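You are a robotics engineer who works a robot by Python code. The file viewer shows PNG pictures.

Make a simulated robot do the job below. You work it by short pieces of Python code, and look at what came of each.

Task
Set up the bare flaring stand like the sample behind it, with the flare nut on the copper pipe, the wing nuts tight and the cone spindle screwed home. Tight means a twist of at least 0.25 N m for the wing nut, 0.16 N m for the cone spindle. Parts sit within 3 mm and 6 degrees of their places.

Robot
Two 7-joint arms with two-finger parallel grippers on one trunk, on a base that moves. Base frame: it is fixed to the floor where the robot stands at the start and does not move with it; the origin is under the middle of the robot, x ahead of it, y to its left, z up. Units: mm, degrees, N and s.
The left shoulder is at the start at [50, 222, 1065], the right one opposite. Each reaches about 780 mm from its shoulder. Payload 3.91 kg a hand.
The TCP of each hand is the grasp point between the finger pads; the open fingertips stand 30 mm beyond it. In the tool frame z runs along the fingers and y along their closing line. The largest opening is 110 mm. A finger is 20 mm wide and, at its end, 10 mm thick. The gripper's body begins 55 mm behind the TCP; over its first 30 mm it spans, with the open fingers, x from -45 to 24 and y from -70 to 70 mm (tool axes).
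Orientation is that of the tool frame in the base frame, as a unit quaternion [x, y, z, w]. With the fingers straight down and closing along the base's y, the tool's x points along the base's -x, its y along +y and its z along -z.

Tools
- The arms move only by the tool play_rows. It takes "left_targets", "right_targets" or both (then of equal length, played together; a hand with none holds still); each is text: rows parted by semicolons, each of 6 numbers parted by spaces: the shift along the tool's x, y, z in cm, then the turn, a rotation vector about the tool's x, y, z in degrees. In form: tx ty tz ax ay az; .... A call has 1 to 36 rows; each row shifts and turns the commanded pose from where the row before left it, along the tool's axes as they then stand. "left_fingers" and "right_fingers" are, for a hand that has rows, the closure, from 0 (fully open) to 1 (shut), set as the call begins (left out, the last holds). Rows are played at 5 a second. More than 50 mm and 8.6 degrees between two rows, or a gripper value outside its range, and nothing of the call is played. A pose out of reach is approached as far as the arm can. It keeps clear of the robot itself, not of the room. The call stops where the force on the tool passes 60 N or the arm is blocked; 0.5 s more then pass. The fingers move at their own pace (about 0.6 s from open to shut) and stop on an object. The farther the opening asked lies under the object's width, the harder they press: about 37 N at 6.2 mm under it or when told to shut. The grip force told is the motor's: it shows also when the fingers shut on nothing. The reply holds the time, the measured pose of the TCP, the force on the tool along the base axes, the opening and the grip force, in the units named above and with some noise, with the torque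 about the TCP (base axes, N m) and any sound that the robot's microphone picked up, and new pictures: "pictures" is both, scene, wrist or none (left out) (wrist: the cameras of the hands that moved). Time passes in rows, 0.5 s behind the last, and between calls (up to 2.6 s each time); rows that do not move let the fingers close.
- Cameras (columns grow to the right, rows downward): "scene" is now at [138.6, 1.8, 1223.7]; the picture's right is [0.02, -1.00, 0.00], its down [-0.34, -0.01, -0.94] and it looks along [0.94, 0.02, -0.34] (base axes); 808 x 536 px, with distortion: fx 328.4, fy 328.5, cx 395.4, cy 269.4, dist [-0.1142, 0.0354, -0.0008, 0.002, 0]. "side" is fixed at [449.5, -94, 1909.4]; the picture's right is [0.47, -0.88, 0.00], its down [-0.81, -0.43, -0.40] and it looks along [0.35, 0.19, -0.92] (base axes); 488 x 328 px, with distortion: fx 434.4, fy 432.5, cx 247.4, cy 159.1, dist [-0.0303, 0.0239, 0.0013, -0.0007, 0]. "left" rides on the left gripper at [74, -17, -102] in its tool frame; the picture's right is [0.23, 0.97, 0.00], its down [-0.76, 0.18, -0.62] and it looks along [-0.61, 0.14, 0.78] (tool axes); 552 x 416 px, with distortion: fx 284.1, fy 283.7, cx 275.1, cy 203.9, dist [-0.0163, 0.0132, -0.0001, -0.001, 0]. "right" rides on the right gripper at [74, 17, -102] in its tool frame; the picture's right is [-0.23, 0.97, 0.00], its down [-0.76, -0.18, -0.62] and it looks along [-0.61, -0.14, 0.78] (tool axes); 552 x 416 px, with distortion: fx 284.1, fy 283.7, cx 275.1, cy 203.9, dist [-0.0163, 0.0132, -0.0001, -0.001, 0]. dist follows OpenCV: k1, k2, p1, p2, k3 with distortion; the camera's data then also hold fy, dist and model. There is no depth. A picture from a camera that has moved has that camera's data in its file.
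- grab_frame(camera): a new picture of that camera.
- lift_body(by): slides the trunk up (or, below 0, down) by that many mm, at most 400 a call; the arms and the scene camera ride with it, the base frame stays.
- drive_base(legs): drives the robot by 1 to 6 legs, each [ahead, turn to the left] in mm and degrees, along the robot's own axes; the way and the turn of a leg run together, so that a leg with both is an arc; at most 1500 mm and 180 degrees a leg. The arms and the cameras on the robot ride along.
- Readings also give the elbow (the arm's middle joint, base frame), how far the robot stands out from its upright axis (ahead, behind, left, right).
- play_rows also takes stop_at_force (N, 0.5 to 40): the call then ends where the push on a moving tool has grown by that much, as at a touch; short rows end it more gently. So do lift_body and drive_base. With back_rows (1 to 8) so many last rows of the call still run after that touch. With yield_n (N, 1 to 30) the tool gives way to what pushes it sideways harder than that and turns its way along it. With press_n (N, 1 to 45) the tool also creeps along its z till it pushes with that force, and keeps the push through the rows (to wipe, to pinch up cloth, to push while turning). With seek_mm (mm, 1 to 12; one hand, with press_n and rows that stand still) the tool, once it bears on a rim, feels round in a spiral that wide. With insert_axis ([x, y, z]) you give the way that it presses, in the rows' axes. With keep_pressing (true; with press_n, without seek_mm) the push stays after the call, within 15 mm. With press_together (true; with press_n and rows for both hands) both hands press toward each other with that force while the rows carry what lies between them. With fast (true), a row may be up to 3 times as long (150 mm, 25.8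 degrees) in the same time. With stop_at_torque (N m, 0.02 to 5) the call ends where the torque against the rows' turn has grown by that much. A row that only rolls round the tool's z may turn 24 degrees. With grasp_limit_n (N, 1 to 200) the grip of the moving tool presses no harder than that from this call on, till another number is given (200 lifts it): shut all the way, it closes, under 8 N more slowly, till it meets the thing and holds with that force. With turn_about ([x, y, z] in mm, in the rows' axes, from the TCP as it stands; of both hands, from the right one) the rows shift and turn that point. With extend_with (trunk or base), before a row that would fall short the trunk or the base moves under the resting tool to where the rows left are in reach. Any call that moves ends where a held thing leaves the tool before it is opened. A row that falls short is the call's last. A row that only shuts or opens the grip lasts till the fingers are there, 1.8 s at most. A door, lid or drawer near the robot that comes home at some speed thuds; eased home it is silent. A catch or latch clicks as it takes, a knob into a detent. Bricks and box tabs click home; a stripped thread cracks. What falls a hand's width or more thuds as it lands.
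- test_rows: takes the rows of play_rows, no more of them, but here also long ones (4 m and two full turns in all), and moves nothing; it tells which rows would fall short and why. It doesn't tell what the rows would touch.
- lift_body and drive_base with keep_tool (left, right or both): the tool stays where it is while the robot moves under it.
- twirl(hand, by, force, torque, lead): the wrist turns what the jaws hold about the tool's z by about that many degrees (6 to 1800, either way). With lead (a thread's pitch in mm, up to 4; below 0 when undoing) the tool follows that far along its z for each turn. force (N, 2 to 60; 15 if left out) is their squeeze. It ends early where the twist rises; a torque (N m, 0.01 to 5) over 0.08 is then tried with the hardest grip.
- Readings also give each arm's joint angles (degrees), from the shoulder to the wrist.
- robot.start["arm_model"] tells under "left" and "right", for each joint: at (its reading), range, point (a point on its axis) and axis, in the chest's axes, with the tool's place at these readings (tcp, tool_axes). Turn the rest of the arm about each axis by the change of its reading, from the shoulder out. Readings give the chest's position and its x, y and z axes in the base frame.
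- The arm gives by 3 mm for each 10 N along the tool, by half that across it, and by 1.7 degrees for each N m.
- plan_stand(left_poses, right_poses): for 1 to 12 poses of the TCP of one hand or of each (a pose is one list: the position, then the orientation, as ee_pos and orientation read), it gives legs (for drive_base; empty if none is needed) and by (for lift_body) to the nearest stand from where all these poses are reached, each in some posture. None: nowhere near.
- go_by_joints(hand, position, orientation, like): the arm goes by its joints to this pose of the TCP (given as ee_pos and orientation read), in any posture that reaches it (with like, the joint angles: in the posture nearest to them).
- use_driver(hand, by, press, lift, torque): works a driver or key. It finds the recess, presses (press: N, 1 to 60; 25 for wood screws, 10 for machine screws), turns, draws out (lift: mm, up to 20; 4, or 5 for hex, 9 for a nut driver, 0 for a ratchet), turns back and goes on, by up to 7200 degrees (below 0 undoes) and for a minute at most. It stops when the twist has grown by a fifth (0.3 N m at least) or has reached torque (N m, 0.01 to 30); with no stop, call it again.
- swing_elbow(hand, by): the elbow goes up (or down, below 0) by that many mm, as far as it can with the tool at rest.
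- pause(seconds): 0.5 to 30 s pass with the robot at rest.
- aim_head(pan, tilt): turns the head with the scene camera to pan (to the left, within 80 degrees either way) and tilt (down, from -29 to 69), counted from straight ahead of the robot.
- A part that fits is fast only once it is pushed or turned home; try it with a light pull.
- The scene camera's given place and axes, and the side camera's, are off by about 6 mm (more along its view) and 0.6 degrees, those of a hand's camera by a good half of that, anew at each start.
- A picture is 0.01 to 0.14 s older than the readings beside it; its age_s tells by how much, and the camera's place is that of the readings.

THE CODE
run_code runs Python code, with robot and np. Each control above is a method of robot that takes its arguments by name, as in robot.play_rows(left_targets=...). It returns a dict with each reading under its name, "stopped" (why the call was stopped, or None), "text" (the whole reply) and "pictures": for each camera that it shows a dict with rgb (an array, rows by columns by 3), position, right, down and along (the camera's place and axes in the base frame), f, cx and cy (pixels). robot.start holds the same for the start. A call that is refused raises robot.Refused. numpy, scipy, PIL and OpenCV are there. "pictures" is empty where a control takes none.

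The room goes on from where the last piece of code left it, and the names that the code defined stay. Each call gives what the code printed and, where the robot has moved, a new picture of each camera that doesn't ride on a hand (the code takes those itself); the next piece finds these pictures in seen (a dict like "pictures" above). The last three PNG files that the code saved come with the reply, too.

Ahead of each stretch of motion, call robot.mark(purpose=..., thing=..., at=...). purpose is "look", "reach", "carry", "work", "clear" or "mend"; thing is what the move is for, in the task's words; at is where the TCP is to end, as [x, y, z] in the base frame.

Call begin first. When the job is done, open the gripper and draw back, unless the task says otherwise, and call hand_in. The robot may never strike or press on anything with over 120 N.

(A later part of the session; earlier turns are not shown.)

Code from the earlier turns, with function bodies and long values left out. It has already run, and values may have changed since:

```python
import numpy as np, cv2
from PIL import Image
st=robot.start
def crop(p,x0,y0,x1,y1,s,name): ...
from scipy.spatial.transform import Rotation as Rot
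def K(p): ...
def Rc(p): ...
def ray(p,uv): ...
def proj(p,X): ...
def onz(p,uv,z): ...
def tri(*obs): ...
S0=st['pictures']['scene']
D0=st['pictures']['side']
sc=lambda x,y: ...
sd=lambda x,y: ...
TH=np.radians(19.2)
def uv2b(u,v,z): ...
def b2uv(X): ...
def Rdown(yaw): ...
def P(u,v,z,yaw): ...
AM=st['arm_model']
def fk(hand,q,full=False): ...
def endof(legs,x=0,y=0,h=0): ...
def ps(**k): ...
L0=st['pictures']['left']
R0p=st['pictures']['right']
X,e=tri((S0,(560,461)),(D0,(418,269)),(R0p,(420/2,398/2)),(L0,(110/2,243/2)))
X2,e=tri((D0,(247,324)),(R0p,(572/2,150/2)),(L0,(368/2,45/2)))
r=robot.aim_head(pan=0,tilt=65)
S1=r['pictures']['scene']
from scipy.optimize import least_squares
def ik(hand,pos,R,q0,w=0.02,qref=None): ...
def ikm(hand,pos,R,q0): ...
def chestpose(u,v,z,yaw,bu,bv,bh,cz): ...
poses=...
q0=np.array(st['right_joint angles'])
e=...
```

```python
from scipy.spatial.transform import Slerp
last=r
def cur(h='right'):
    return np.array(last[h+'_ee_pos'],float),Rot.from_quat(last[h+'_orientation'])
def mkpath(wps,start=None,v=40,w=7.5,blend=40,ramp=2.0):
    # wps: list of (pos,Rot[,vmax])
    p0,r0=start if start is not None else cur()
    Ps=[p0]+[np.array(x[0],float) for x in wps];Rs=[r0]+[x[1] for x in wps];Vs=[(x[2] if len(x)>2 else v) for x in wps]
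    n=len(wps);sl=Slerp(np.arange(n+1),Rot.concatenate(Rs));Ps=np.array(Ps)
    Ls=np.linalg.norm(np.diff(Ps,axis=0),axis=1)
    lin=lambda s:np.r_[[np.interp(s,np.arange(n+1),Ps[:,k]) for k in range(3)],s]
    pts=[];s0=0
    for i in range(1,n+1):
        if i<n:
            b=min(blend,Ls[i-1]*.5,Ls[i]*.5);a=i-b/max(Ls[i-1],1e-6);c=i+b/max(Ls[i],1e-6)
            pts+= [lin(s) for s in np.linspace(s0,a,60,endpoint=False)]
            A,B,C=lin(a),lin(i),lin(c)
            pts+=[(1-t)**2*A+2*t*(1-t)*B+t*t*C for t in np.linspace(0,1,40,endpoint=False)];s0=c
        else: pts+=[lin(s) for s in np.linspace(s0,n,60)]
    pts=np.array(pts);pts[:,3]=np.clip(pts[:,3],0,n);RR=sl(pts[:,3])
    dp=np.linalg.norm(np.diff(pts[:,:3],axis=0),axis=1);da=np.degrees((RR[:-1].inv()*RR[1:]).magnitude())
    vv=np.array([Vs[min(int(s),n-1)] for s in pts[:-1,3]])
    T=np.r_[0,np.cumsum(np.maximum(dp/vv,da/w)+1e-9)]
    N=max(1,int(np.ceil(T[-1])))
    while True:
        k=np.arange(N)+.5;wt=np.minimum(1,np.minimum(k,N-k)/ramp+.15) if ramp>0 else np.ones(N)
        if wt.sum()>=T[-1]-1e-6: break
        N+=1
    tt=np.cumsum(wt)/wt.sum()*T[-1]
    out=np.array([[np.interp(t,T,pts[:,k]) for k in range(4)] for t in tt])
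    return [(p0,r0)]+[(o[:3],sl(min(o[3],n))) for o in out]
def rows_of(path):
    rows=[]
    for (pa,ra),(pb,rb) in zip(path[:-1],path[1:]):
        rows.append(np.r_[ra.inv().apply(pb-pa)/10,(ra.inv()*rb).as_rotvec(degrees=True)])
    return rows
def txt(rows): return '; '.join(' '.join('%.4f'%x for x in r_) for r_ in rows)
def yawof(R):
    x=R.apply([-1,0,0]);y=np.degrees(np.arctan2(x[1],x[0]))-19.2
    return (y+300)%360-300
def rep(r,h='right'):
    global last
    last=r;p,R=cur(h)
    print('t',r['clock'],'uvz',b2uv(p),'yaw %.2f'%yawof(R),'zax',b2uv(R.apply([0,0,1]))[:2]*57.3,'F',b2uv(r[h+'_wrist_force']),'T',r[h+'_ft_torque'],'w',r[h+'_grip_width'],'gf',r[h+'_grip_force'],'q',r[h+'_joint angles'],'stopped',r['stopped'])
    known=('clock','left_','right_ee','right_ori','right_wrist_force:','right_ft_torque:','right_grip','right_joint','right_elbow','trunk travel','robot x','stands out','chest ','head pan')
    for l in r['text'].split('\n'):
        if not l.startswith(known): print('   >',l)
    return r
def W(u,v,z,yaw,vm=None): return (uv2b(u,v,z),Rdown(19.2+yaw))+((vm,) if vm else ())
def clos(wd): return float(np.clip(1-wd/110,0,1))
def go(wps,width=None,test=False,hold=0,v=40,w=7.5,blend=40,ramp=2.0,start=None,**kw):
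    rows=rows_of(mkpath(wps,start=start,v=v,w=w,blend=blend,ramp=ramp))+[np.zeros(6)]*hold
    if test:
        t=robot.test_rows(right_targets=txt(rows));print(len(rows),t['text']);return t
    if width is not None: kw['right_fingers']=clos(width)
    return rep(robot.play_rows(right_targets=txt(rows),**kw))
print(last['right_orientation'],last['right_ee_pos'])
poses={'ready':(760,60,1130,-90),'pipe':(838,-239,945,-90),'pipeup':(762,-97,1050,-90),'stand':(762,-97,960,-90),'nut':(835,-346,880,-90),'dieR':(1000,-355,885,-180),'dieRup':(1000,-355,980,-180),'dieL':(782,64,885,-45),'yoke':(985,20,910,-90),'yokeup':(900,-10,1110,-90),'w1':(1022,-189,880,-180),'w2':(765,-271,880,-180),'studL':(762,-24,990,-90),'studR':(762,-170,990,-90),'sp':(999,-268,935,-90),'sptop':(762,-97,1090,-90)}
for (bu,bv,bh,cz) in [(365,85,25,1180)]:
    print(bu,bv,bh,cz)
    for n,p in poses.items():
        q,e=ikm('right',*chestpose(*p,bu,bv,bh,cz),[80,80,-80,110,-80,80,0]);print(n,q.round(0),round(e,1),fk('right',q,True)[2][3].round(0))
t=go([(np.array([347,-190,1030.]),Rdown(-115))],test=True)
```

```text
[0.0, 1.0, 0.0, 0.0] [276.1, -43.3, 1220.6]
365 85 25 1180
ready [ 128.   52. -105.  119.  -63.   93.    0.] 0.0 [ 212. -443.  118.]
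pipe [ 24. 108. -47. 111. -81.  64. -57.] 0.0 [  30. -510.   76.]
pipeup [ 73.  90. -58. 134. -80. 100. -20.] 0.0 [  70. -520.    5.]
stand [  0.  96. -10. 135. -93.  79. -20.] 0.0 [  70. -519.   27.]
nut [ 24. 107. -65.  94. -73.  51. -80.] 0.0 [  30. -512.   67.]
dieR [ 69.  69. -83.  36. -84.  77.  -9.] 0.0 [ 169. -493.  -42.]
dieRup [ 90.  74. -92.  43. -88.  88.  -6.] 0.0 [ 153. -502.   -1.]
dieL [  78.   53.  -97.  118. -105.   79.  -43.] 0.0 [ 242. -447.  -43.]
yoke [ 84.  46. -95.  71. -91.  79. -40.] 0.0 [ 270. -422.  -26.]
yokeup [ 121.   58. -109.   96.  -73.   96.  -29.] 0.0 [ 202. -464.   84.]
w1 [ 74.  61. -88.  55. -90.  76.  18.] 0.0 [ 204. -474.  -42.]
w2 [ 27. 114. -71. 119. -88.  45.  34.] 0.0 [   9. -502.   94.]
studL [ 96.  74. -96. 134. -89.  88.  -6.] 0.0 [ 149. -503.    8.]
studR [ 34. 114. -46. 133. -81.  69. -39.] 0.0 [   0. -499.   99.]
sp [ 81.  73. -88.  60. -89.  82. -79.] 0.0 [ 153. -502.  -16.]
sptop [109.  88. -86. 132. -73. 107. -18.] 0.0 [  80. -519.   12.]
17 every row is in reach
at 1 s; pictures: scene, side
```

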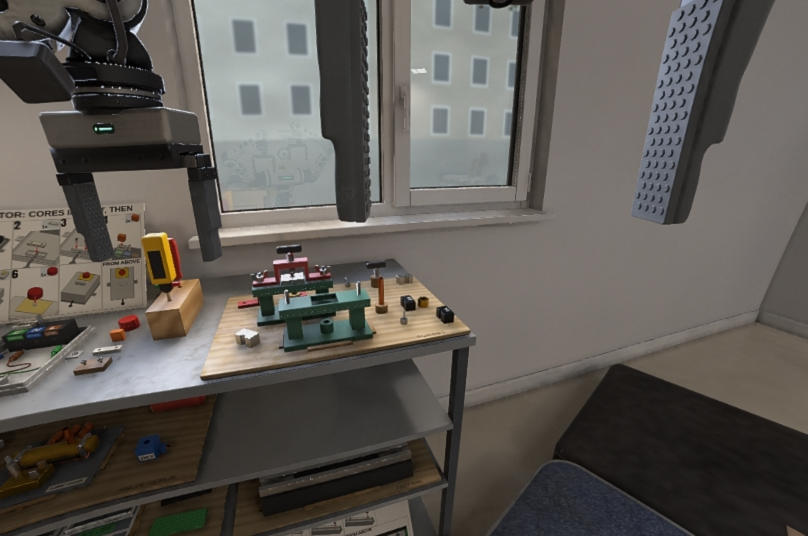

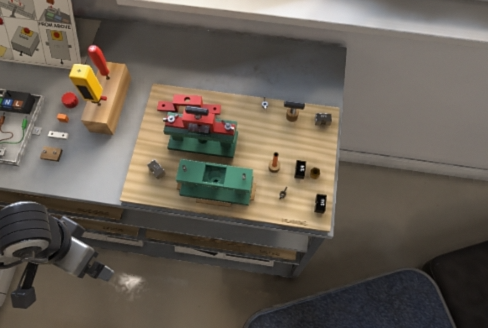

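```python
PICS={}
def grab(cam,n=4,name=None):
    ims=[]
    for i in range(n):
        g=robot.grab_frame(camera=cam);p=g['pictures'][cam];ims.append(p['rgb'].astype(float))
    p=dict(p);p['rgb']=np.clip(np.mean(ims,0)+.5,0,255).astype(np.uint8);p['cam']=cam;p['tcp']=cur();p['width']=last['right_grip_width']
    if name: PICS[name]=p
    return p
g=robot.grab_frame(camera='right');print(g['text'],g.keys())
grab('scene',4,'s0');grab('side',4,'d0');grab('right',3,'r0')
robot.mark(purpose="reach",thing="copper pipe",at=[347,-190,1030])
go([(np.array([347,-190,1030.]),Rdown(-115))],width=40)
robot.mark(purpose="look",thing="floor between the base and the bench",at=[347,-190,1030])
r=rep(robot.aim_head(pan=-35,tilt=55));print(r['head pan, tilt'],r['stands out'],r['chest position'])
grab('scene',3,'s1');grab('right',3,'r1')
Image.fromarray(PICS['r1']['rgb']).resize((1104,832),Image.BICUBIC).save('b.png')
```

```text
taken dict_keys(['stopped', 'text', 'taken', 'pictures'])
t 4.7 uvz [ 264.4  -292.84 1030.7 ] yaw -134.20 zax [-0.2  -0.16] F [0.48 0.47 0.4 ] T [0.04, 0.03, -0.01] w 40.3 gf 0.1 q [142.9, 47.5, -120.1, 117.9, -54.8, 86.2, -5.4] stopped None
   > right joints allow a turn about the tool's z of: [190.0, -170.0]
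t 6.1 uvz [ 264.47 -292.65 1031.  ] yaw -133.95 zax [-0.31 -0.19] F [-1.14 -0.24 -0.3 ] T [0.0, 0.0, 0.0] w 40.3 gf 0.0 q [142.9, 47.4, -120.1, 117.9, -54.9, 86.3, -5.5] stopped None
[-35.0, 54.9] [483.0, 293.0, 467.0, 499.0] [1.3, 0.5, 1064.8]
at 6 s; pictures: scene, side, b.png
```

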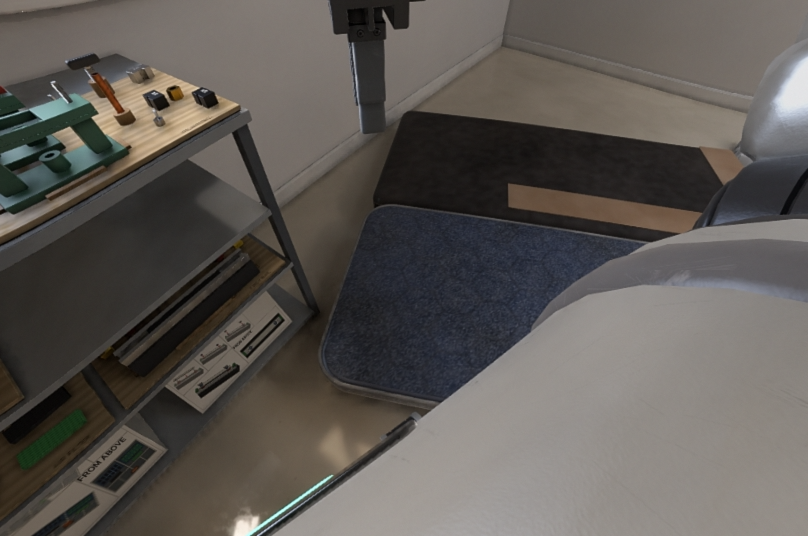

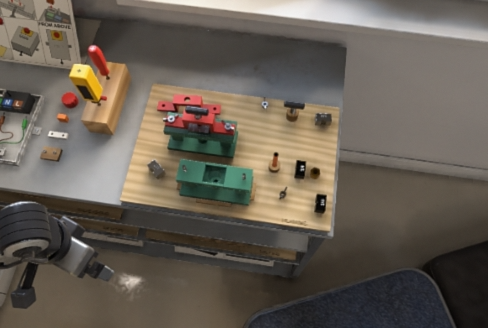

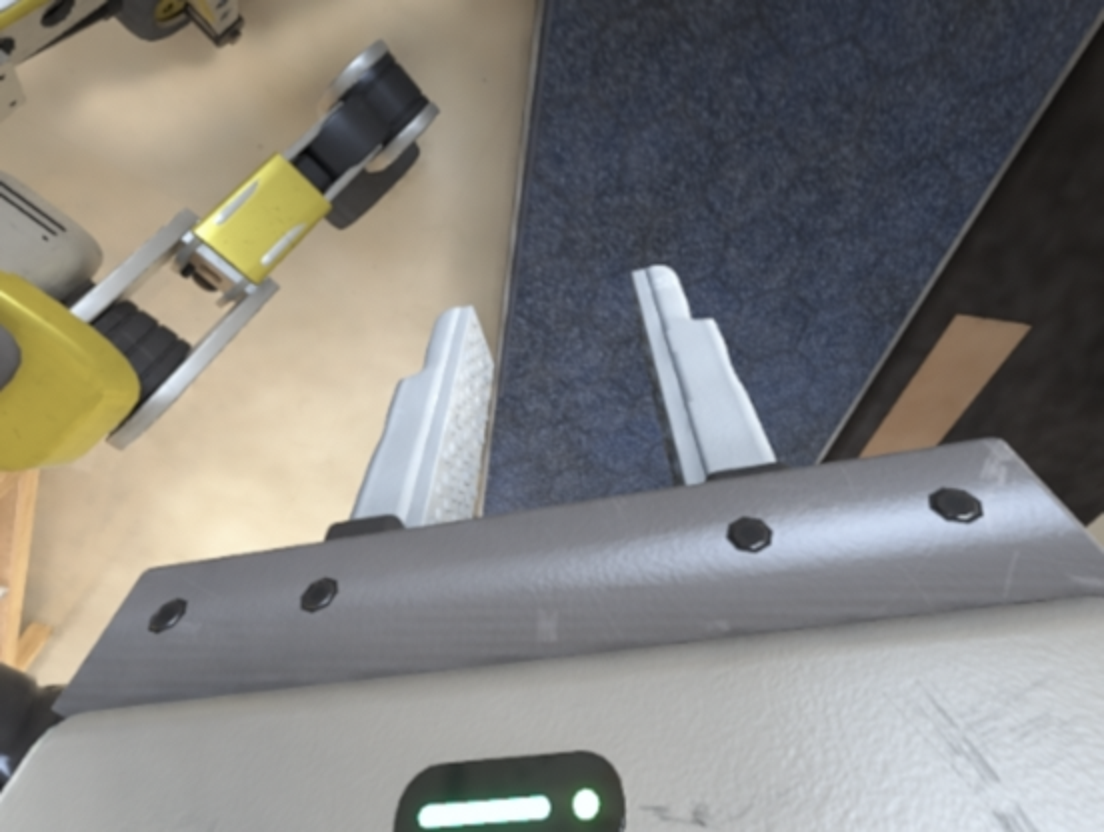

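```python
p=PICS['r1'];print(p['position'])
for n,uv,zs in [('wheelR',(375,190),(0,80,160)),('wheelRf',(418,150),(0,80,160)),('wheelRb',(335,225),(0,80,160)),('knee',(410,75),(100,200,300,400,500)),('wheel2',(150,20),(0,80,160)),('hip',(130,360),(200,300,400,500,600))]:
    print(n,[onz(p,(uv[0]/2,uv[1]/2),z).round(0) for z in zs])
for uv in [(540,0),(515,250),(482,515)]:
    print('edge',[b2uv(onz(p,(uv[0]/2,uv[1]/2),z)).round(0) for z in (0,50,100)])
s=PICS['s1']
for uv in [(321,355),(332,380),(345,392),(430,408),(372,210),(316,313)]:
    print('s',uv,[b2uv(onz(s,uv,z)).round(0) for z in (0,50,100)])
def ortho(p,z,u0,u1,v0,v1,res):
    us=np.arange(u1,u0,-res);vs=np.arange(v1,v0,-res);V,U=np.meshgrid(vs,us)
    X=np.stack([U*np.cos(TH)-V*np.sin(TH),U*np.sin(TH)+V*np.cos(TH),np.full_like(U,z)],-1).reshape(-1,3).astype(float)
    c=(X-np.array(p['position']))@Rc(p).T;x=c[:,0]/c[:,2];y=c[:,1]/c[:,2];r2=x*x+y*y;k1,k2,p1,p2,_=p['dist']
    d=1+k1*r2+k2*r2*r2;xd=x*d+2*p1*x*y+p2*(r2+2*x*x);yd=y*d+p1*(r2+2*y*y)+2*p2*x*y
    mx=np.where(c[:,2]>0,xd*p['f']+p['cx'],-99).reshape(U.shape).astype(np.float32);my=(yd*p['fy']+p['cy']).reshape(U.shape).astype(np.float32)
    return cv2.remap(p['rgb'],mx,my,cv2.INTER_CUBIC)
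ims=[]
for n in ['r1','s1','r0']:
    ims.append(ortho(PICS[n],80,-600,900,-700,900,3.))
ims.append(ortho(L0,80,-600,900,-700,900,3.))
for im in ims:
    cv2.circle(im,(300,300),98,(255,0,0),1);cv2.circle(im,(int(300-85/3),int(300-365/3)),98,(0,255,0),1)
Image.fromarray(np.vstack([np.hstack(ims[:2]),np.hstack(ims[2:])])).save('a.png')
```

```text
[ 392.9 -129.2 1131.9]
wheelR [array([-102., -206.,    0.]), array([ -67., -201.,   80.]), array([ -32., -195.,  160.])]
wheelRf [array([  18., -206.,    0.]), array([  45., -201.,   80.]), array([  71., -195.,  160.])]
wheelRb [array([-220., -203.,    0.]), array([-177., -198.,   80.]), array([-134., -193.,  160.])]
knee [array([ 123., -113.,  100.]), array([ 149., -114.,  200.]), array([ 175., -116.,  300.]), array([ 202., -118.,  400.]), array([ 228., -119.,  500.])]
wheel2 [array([-184.,  206.,    0.]), array([-143.,  182.,   80.]), array([-102.,  159.,  160.])]
hip [array([-651., -116.,  200.]), array([-539., -118.,  300.]), array([-427., -119.,  400.]), array([-315., -120.,  500.]), array([-203., -122.,  600.])]
edge [array([ 268., -270.,    0.]), array([ 271., -269.,   50.]), array([ 274., -268.,  100.])]
edge [array([-122., -455.,    0.]), array([-102., -446.,   50.]), array([ -82., -437.,  100.])]
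edge [array([-900., -801.,    0.]), array([-846., -777.,   50.]), array([-792., -753.,  100.])]
s (321, 355) [array([ 559., -262.,   -0.]), array([ 539., -254.,   50.]), array([ 519., -246.,  100.])]
s (332, 380) [array([ 464., -216.,    0.]), array([ 448., -210.,   50.]), array([ 431., -204.,  100.])]
s (345, 392) [array([ 399., -212.,    0.]), array([ 385., -206.,   50.]), array([ 372., -200.,  100.])]
s (430, 408) [array([ 129., -340.,    0.]), array([ 127., -329.,   50.]), array([ 125., -318.,  100.])]
s (372, 210) [array([ 870., -966.,    0.]), array([ 837., -928.,   50.]), array([ 803., -890.,  100.])]
s (316, 313) [array([ 696., -380.,    0.]), array([ 670., -367.,   50.]), array([ 643., -354.,  100.])]
at 6 s; pictures: a.png
```

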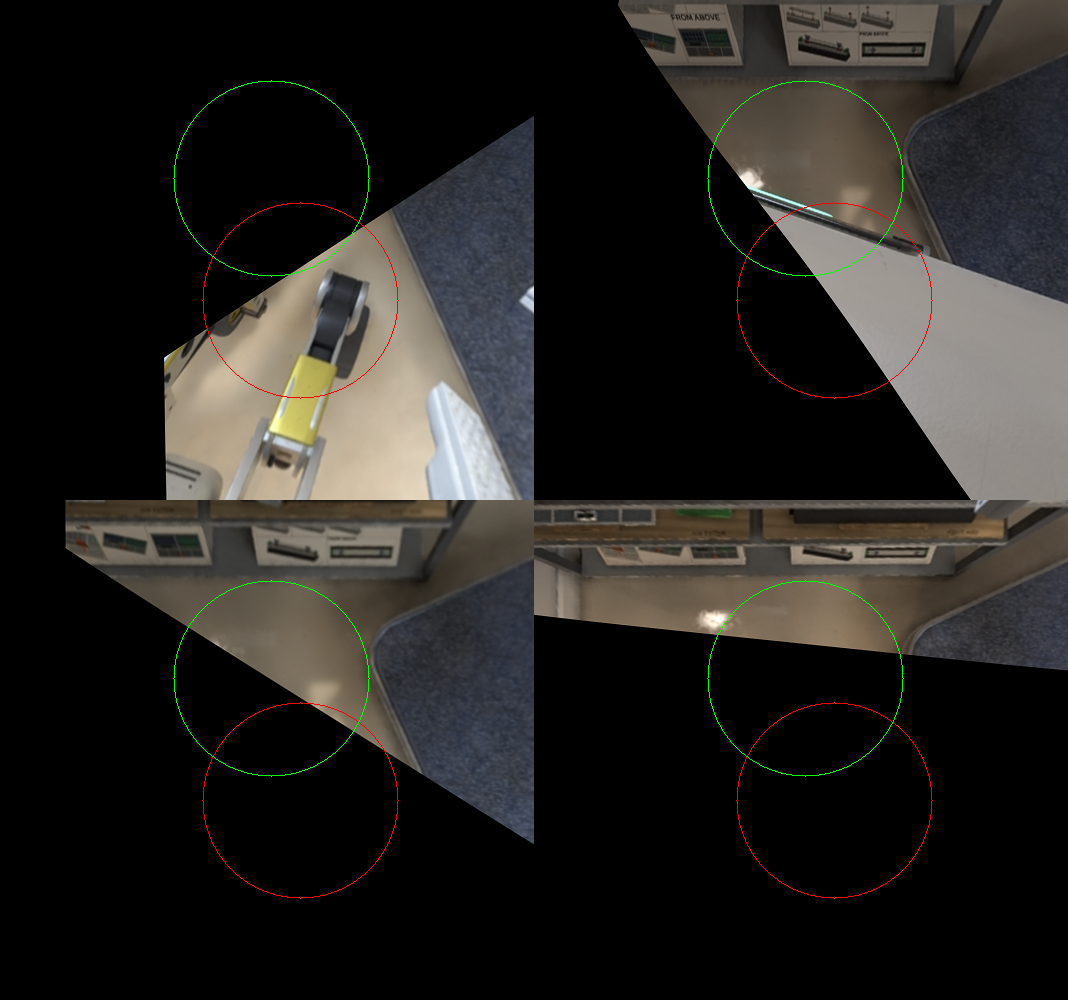

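```python
tg=uv2b(380,45,0)
s_=least_squares(lambda x:np.array(endof([[60,x[0]],[x[1],34.2-x[0]]]))[:2]-tg[:2],[25,330]).x
legs=[[60,round(s_[0],1)],[round(s_[1]),round(34.2-s_[0],1)]];print(legs)
robot.mark(purpose="reach",thing="copper pipe",at=list(uv2b(764,-49,1145)))
r=rep(robot.lift_body(by=115));print(r['chest position'],r['stands out'])
grab('right',2,'r2')
r=rep(robot.drive_base(legs=legs));print(r['chest position'],r['stands out'],r['robot x, y, heading'],b2uv(r['chest position']))
grab('scene',4,'s2');grab('right',4,'r3')
def show(p,name,s=2): Image.fromarray(cv2.resize(p['rgb'],None,fx=s,fy=s,interpolation=cv2.INTER_CUBIC)).save(name)
show(PICS['s2'],'a.png');show(PICS['r3'],'b.png',3)
```

```text
[[60, np.float64(23.0)], [326, np.float64(11.2)]]
t 8.2 uvz [ 264.97 -292.72 1144.9 ] yaw -133.95 zax [-0.31 -0.19] F [-0.89 -0.43  0.5 ] T [-0.05, 0.02, 0.01] w 40.3 gf 0.0 q [143.0, 47.5, -120.3, 118.0, -54.9, 86.1, -5.6] stopped None
[0.3, -0.7, 1179.5] [484.0, 293.0, 468.0, 499.0]
t 13.5 uvz [ 495.64 -153.65 1144.3 ] yaw -108.55 zax [ 0.05 -0.1 ] F [-0.22 -0.03  0.  ] T [-0.03, -0.02, -0.02] w 40.3 gf 0.1 q [143.1, 47.5, -120.1, 117.9, -54.8, 86.2, -5.6] stopped stopped in leg 2: the robot was blocked (the scanner: something stands in the base's way); the commanded pose is now the measured one
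   > stops so far: 1
   > stopped in leg 2: the robot was blocked (the scanner: something stands in the base's way); the commanded pose is now the measured one
[125.3, 41.6, 1179.1] [483.0, 293.0, 467.0, 499.0] [123.0, 41.6, 25.4] [ 132.01   -1.92 1179.1 ]
at 14 s; pictures: scene, side, a.png, b.png
```

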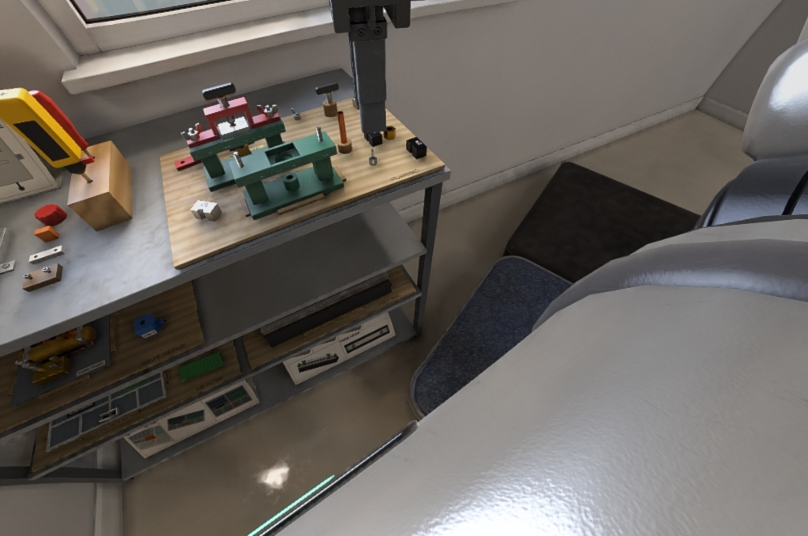

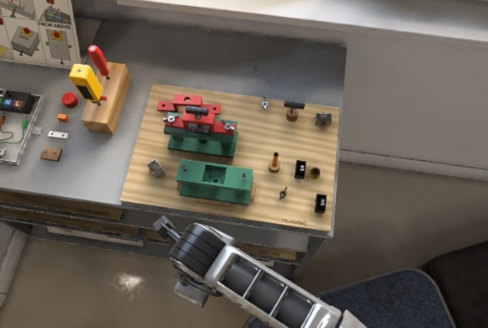

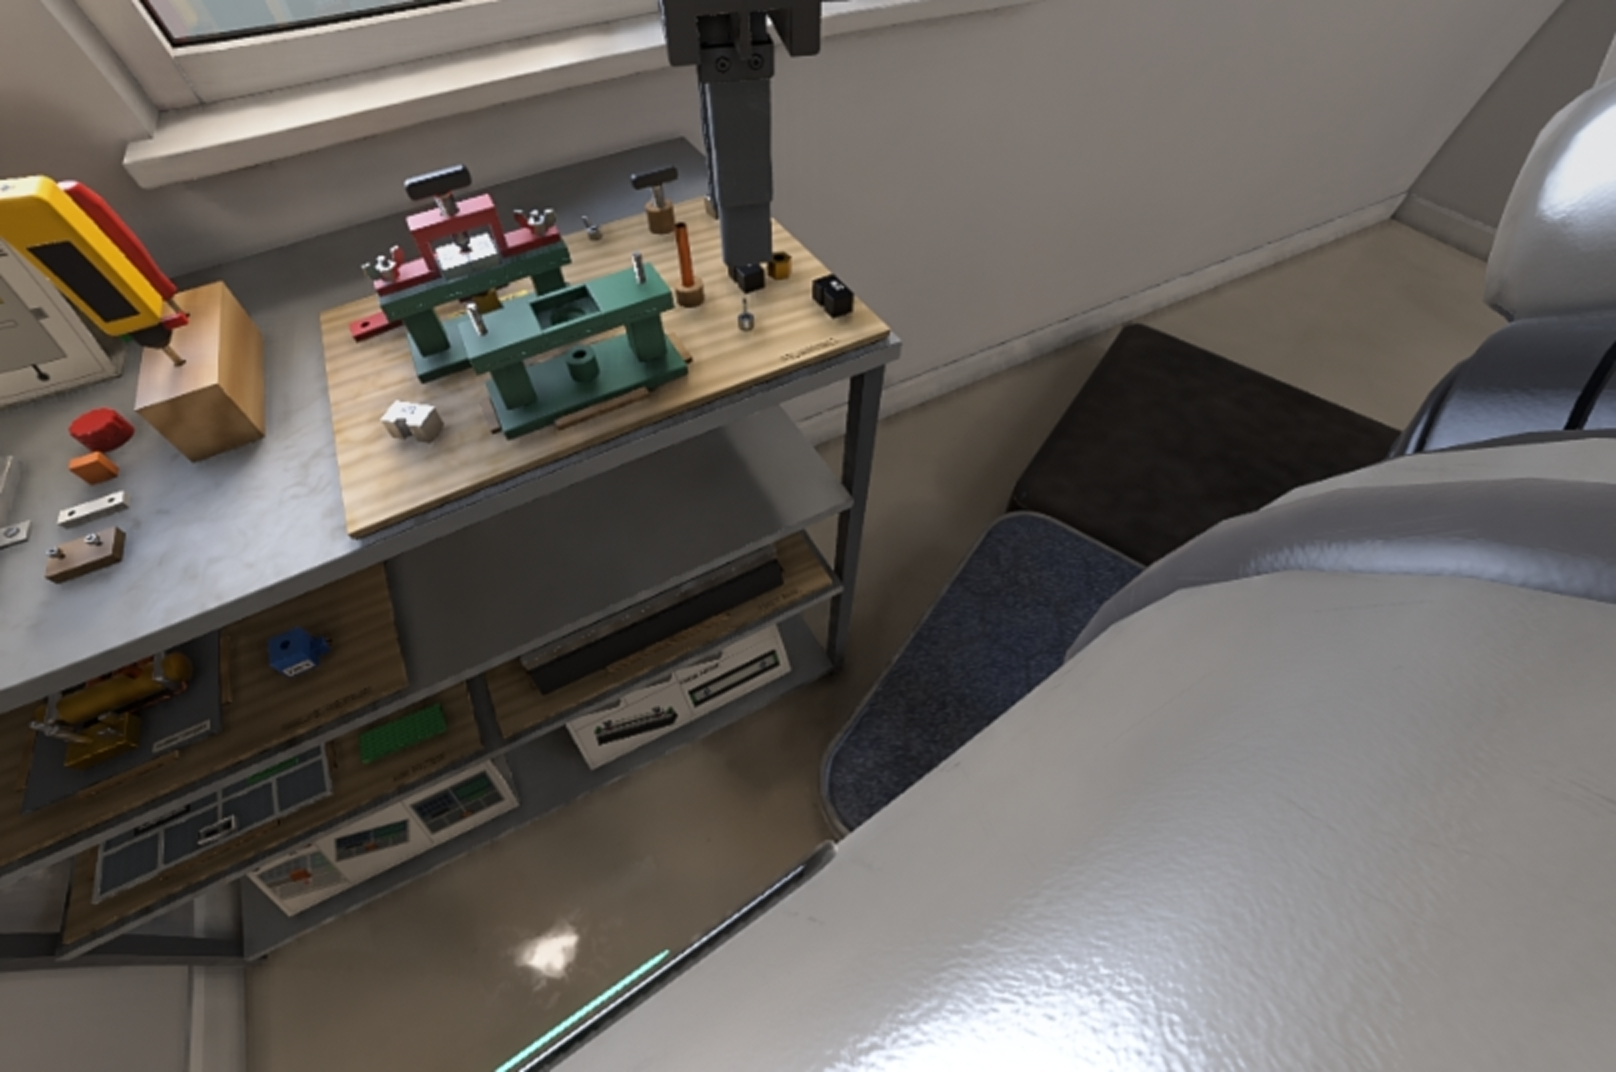

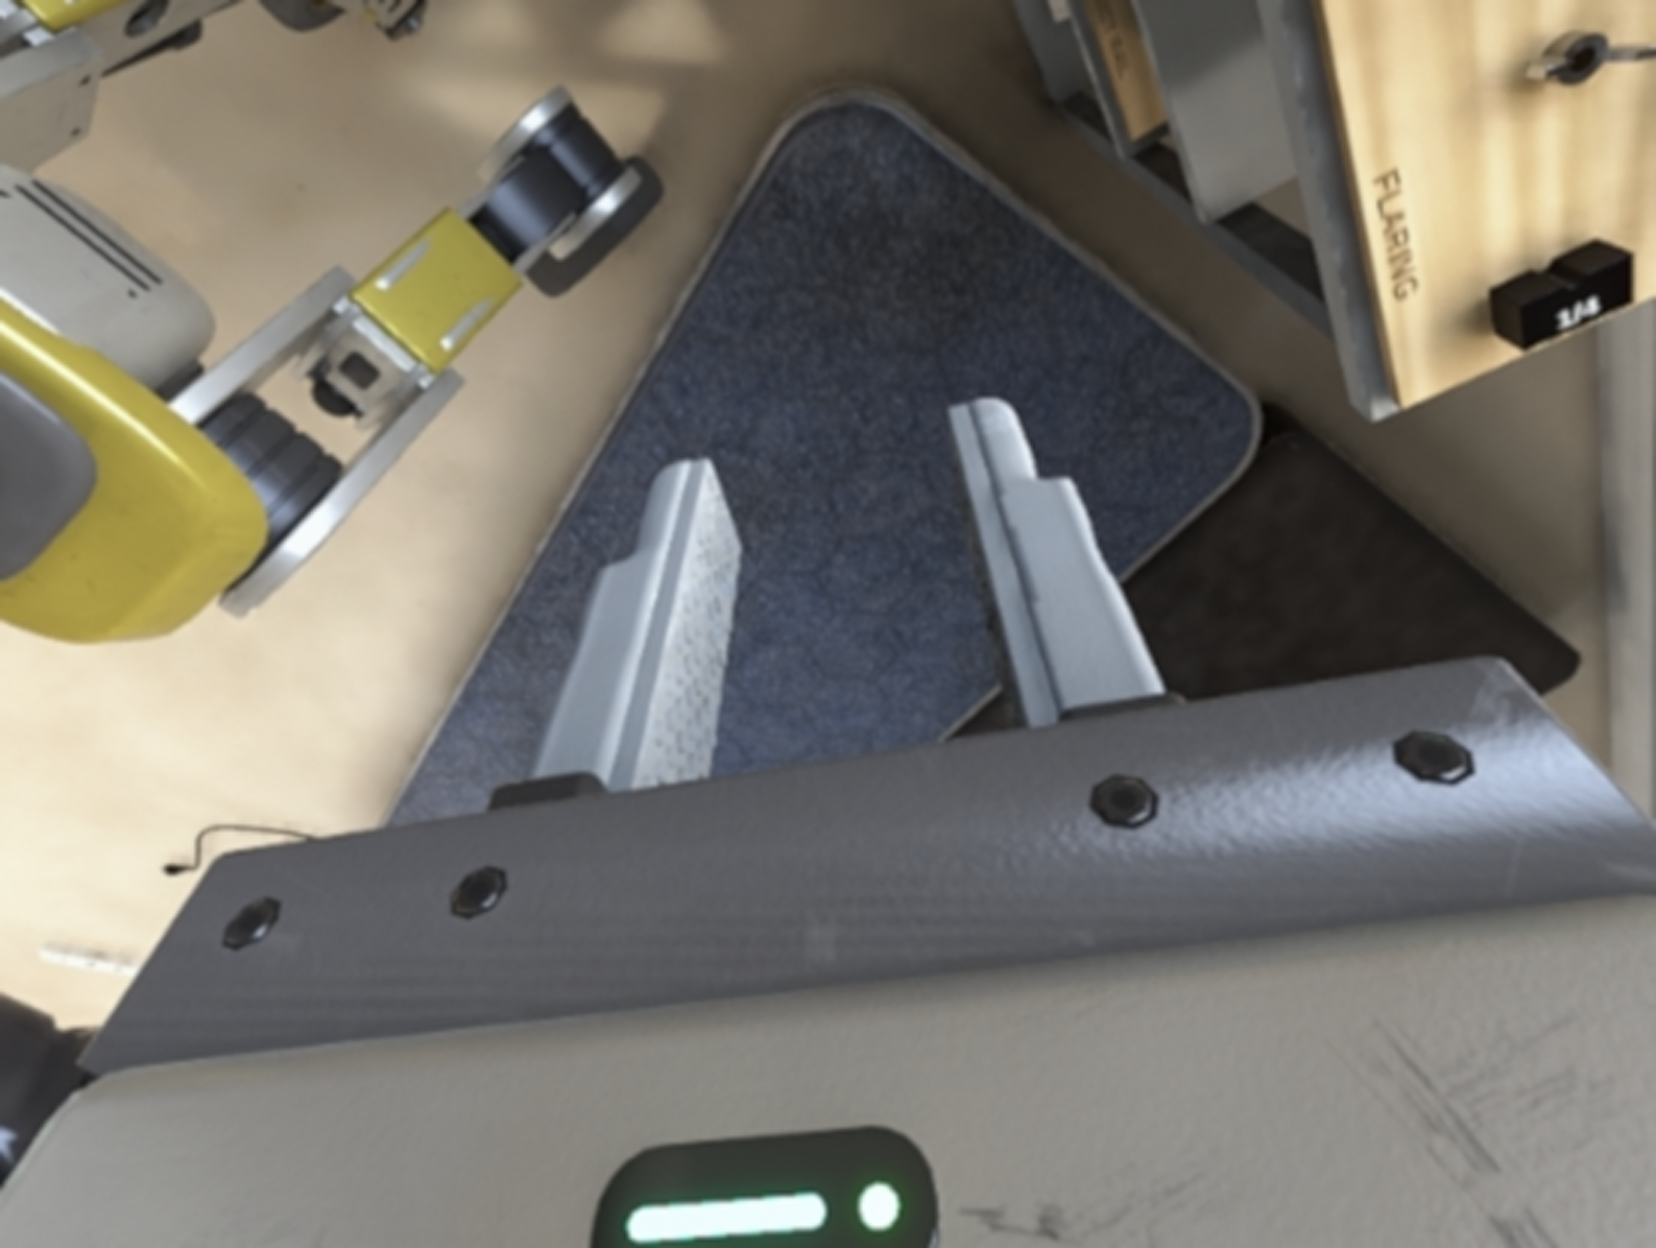

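```python
def virt(u,v,z,yaw,bu,bv,bh,cz):
    p,R=chestpose(u,v,z,yaw,bu,bv,bh,cz);C=np.array(last['chest axes']).T
    return (np.array(last['chest position'])+C@p,Rot.from_matrix(C@R))
print(last['chest axes'])
def tlong(wps):
    t=robot.test_rows(right_targets=txt(rows_of([cur()]+[w_[:2] for w_ in wps])));return t['text']
for B in [(362,105,28,1180)]:
    for n,p in poses.items():
        print(B,n,tlong([virt(*p,*B)]))
p=PICS['r3']
for uv in [(390,815),(560,500),(740,180),(790,112),(850,88),(905,100),(1100,262),(1250,380)]:
    print(uv,[b2uv(onz(p,(uv[0]/3,uv[1]/3),z)).round(0) for z in (0,50,100)])
for uv in [(1262,10),(1372,420)]: print(b2uv(onz(p,(uv[0]/3,uv[1]/3),832)))
for uv in [(1018,20),(1050,98),(1200,222)]: print(b2uv(onz(p,(uv[0]/3,uv[1]/3),50)))
crop(PICS['s2'],150,70,460,280,5,'a.png')
```

```text
[[0.9025, 0.4307, 0.0], [-0.4307, 0.9025, 0.0], [0.0, 0.0, 1.0]]
(362, 105, 28, 1180) ready every row is in reach
(362, 105, 28, 1180) pipe every row is in reach
(362, 105, 28, 1180) pipeup every row is in reach
(362, 105, 28, 1180) stand every row is in reach
(362, 105, 28, 1180) nut every row is in reach
(362, 105, 28, 1180) dieR every row is in reach
(362, 105, 28, 1180) dieRup every row is in reach
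(362, 105, 28, 1180) dieL every row is in reach
(362, 105, 28, 1180) yoke every row is in reach
(362, 105, 28, 1180) yokeup every row is in reach
(362, 105, 28, 1180) w1 every row is in reach
(362, 105, 28, 1180) w2 every row is in reach
(362, 105, 28, 1180) studL every row is in reach
(362, 105, 28, 1180) studR every row is in reach
(362, 105, 28, 1180) sp every row is in reach
(362, 105, 28, 1180) sptop every row is in reach
(390, 815) [array([-1161.,  -925.,     0.]), array([-1093.,  -891.,    50.]), array([-1025.,  -858.,   100.])]
(560, 500) [array([-241., -495.,    0.]), array([-209., -479.,   50.]), array([-178., -462.,  100.])]
(740, 180) [array([ 305., -248.,    0.]), array([ 315., -241.,   50.]), array([ 324., -235.,  100.])]
(790, 112) [array([ 406., -216.,    0.]), array([ 411., -211.,   50.]), array([ 416., -206.,  100.])]
(850, 88) [array([ 485., -233.,    0.]), array([ 487., -227.,   50.]), array([ 489., -221.,  100.])]
(905, 100) [array([ 538., -281.,    0.]), array([ 537., -273.,   50.]), array([ 537., -265.,  100.])]
(1100, 262) [array([ 679., -600.,    0.]), array([ 673., -579.,   50.]), array([ 668., -559.,  100.])]
(1250, 380) [array([ 816., -889.,    0.]), array([ 804., -857.,   50.]), array([ 793., -825.,  100.])]
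[ 673.29 -199.21  832.  ]
[ 678.99 -411.55  832.  ]
[ 687.6  -270.31   50.  ]
[ 689.29 -363.11   50.  ]
[ 804.53 -599.53   50.  ]
at 14 s; pictures: scene, side, a.png
```

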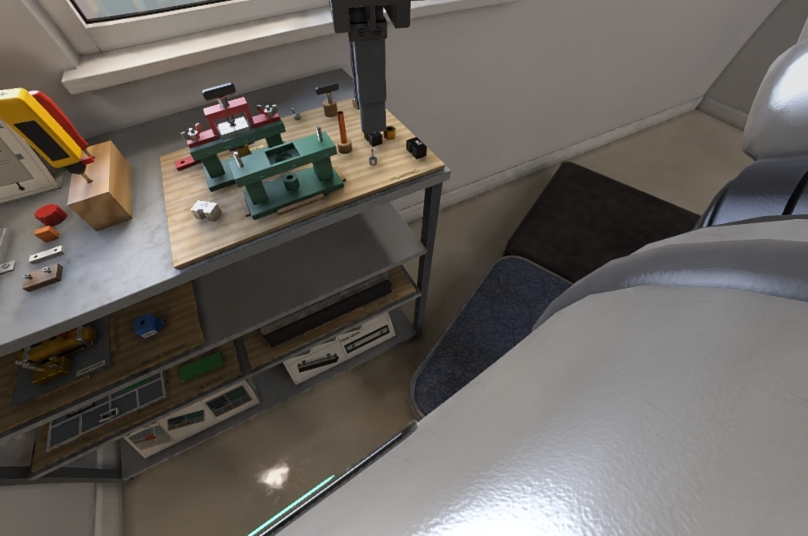

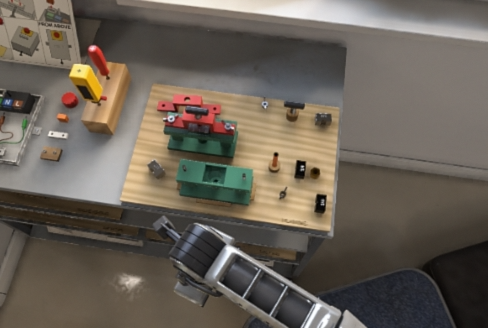

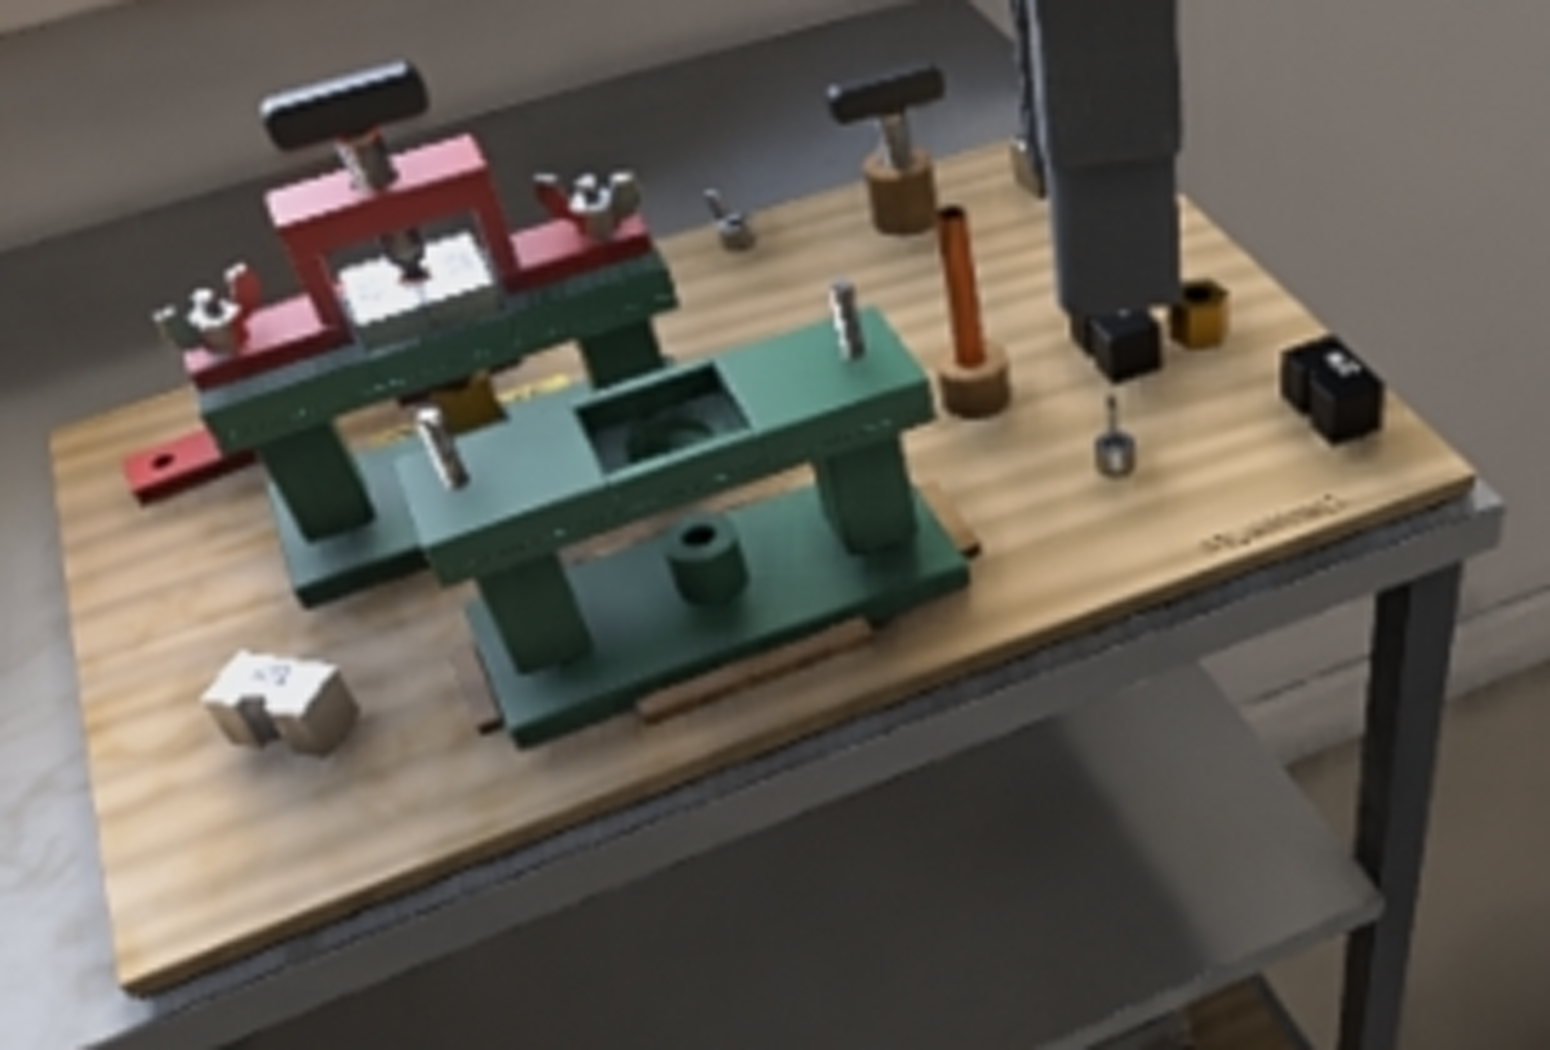

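```python
robot.mark(purpose="reach",thing="copper pipe",at=list(uv2b(763,98,1145)))
r=rep(robot.drive_base(legs=[[0,19.3],[262,0.5]]));print(r['chest position'],r['stands out'],r['robot x, y, heading'],b2uv(r['chest position']))
grab('scene',4,'s3');grab('right',4,'r4')
show(PICS['s3'],'a.png');show(PICS['r4'],'b.png',3)
```

```text
t 16.3 uvz [ 766.7    94.73 1146.5 ] yaw -88.58 zax [-0.12 -0.23] F [0.67 0.4  0.5 ] T [-0.01, 0.03, 0.04] w 40.3 gf 0.0 q [143.0, 47.5, -120.0, 117.9, -54.8, 86.3, -5.6] stopped None
   > stops so far: 1
[314.7, 230.3, 1178.3] [486.0, 293.0, 467.0, 499.0] [314.8, 229.6, 45.4] [ 372.93  114.   1178.3 ]
at 16 s; pictures: scene, side, a.png, b.png
```

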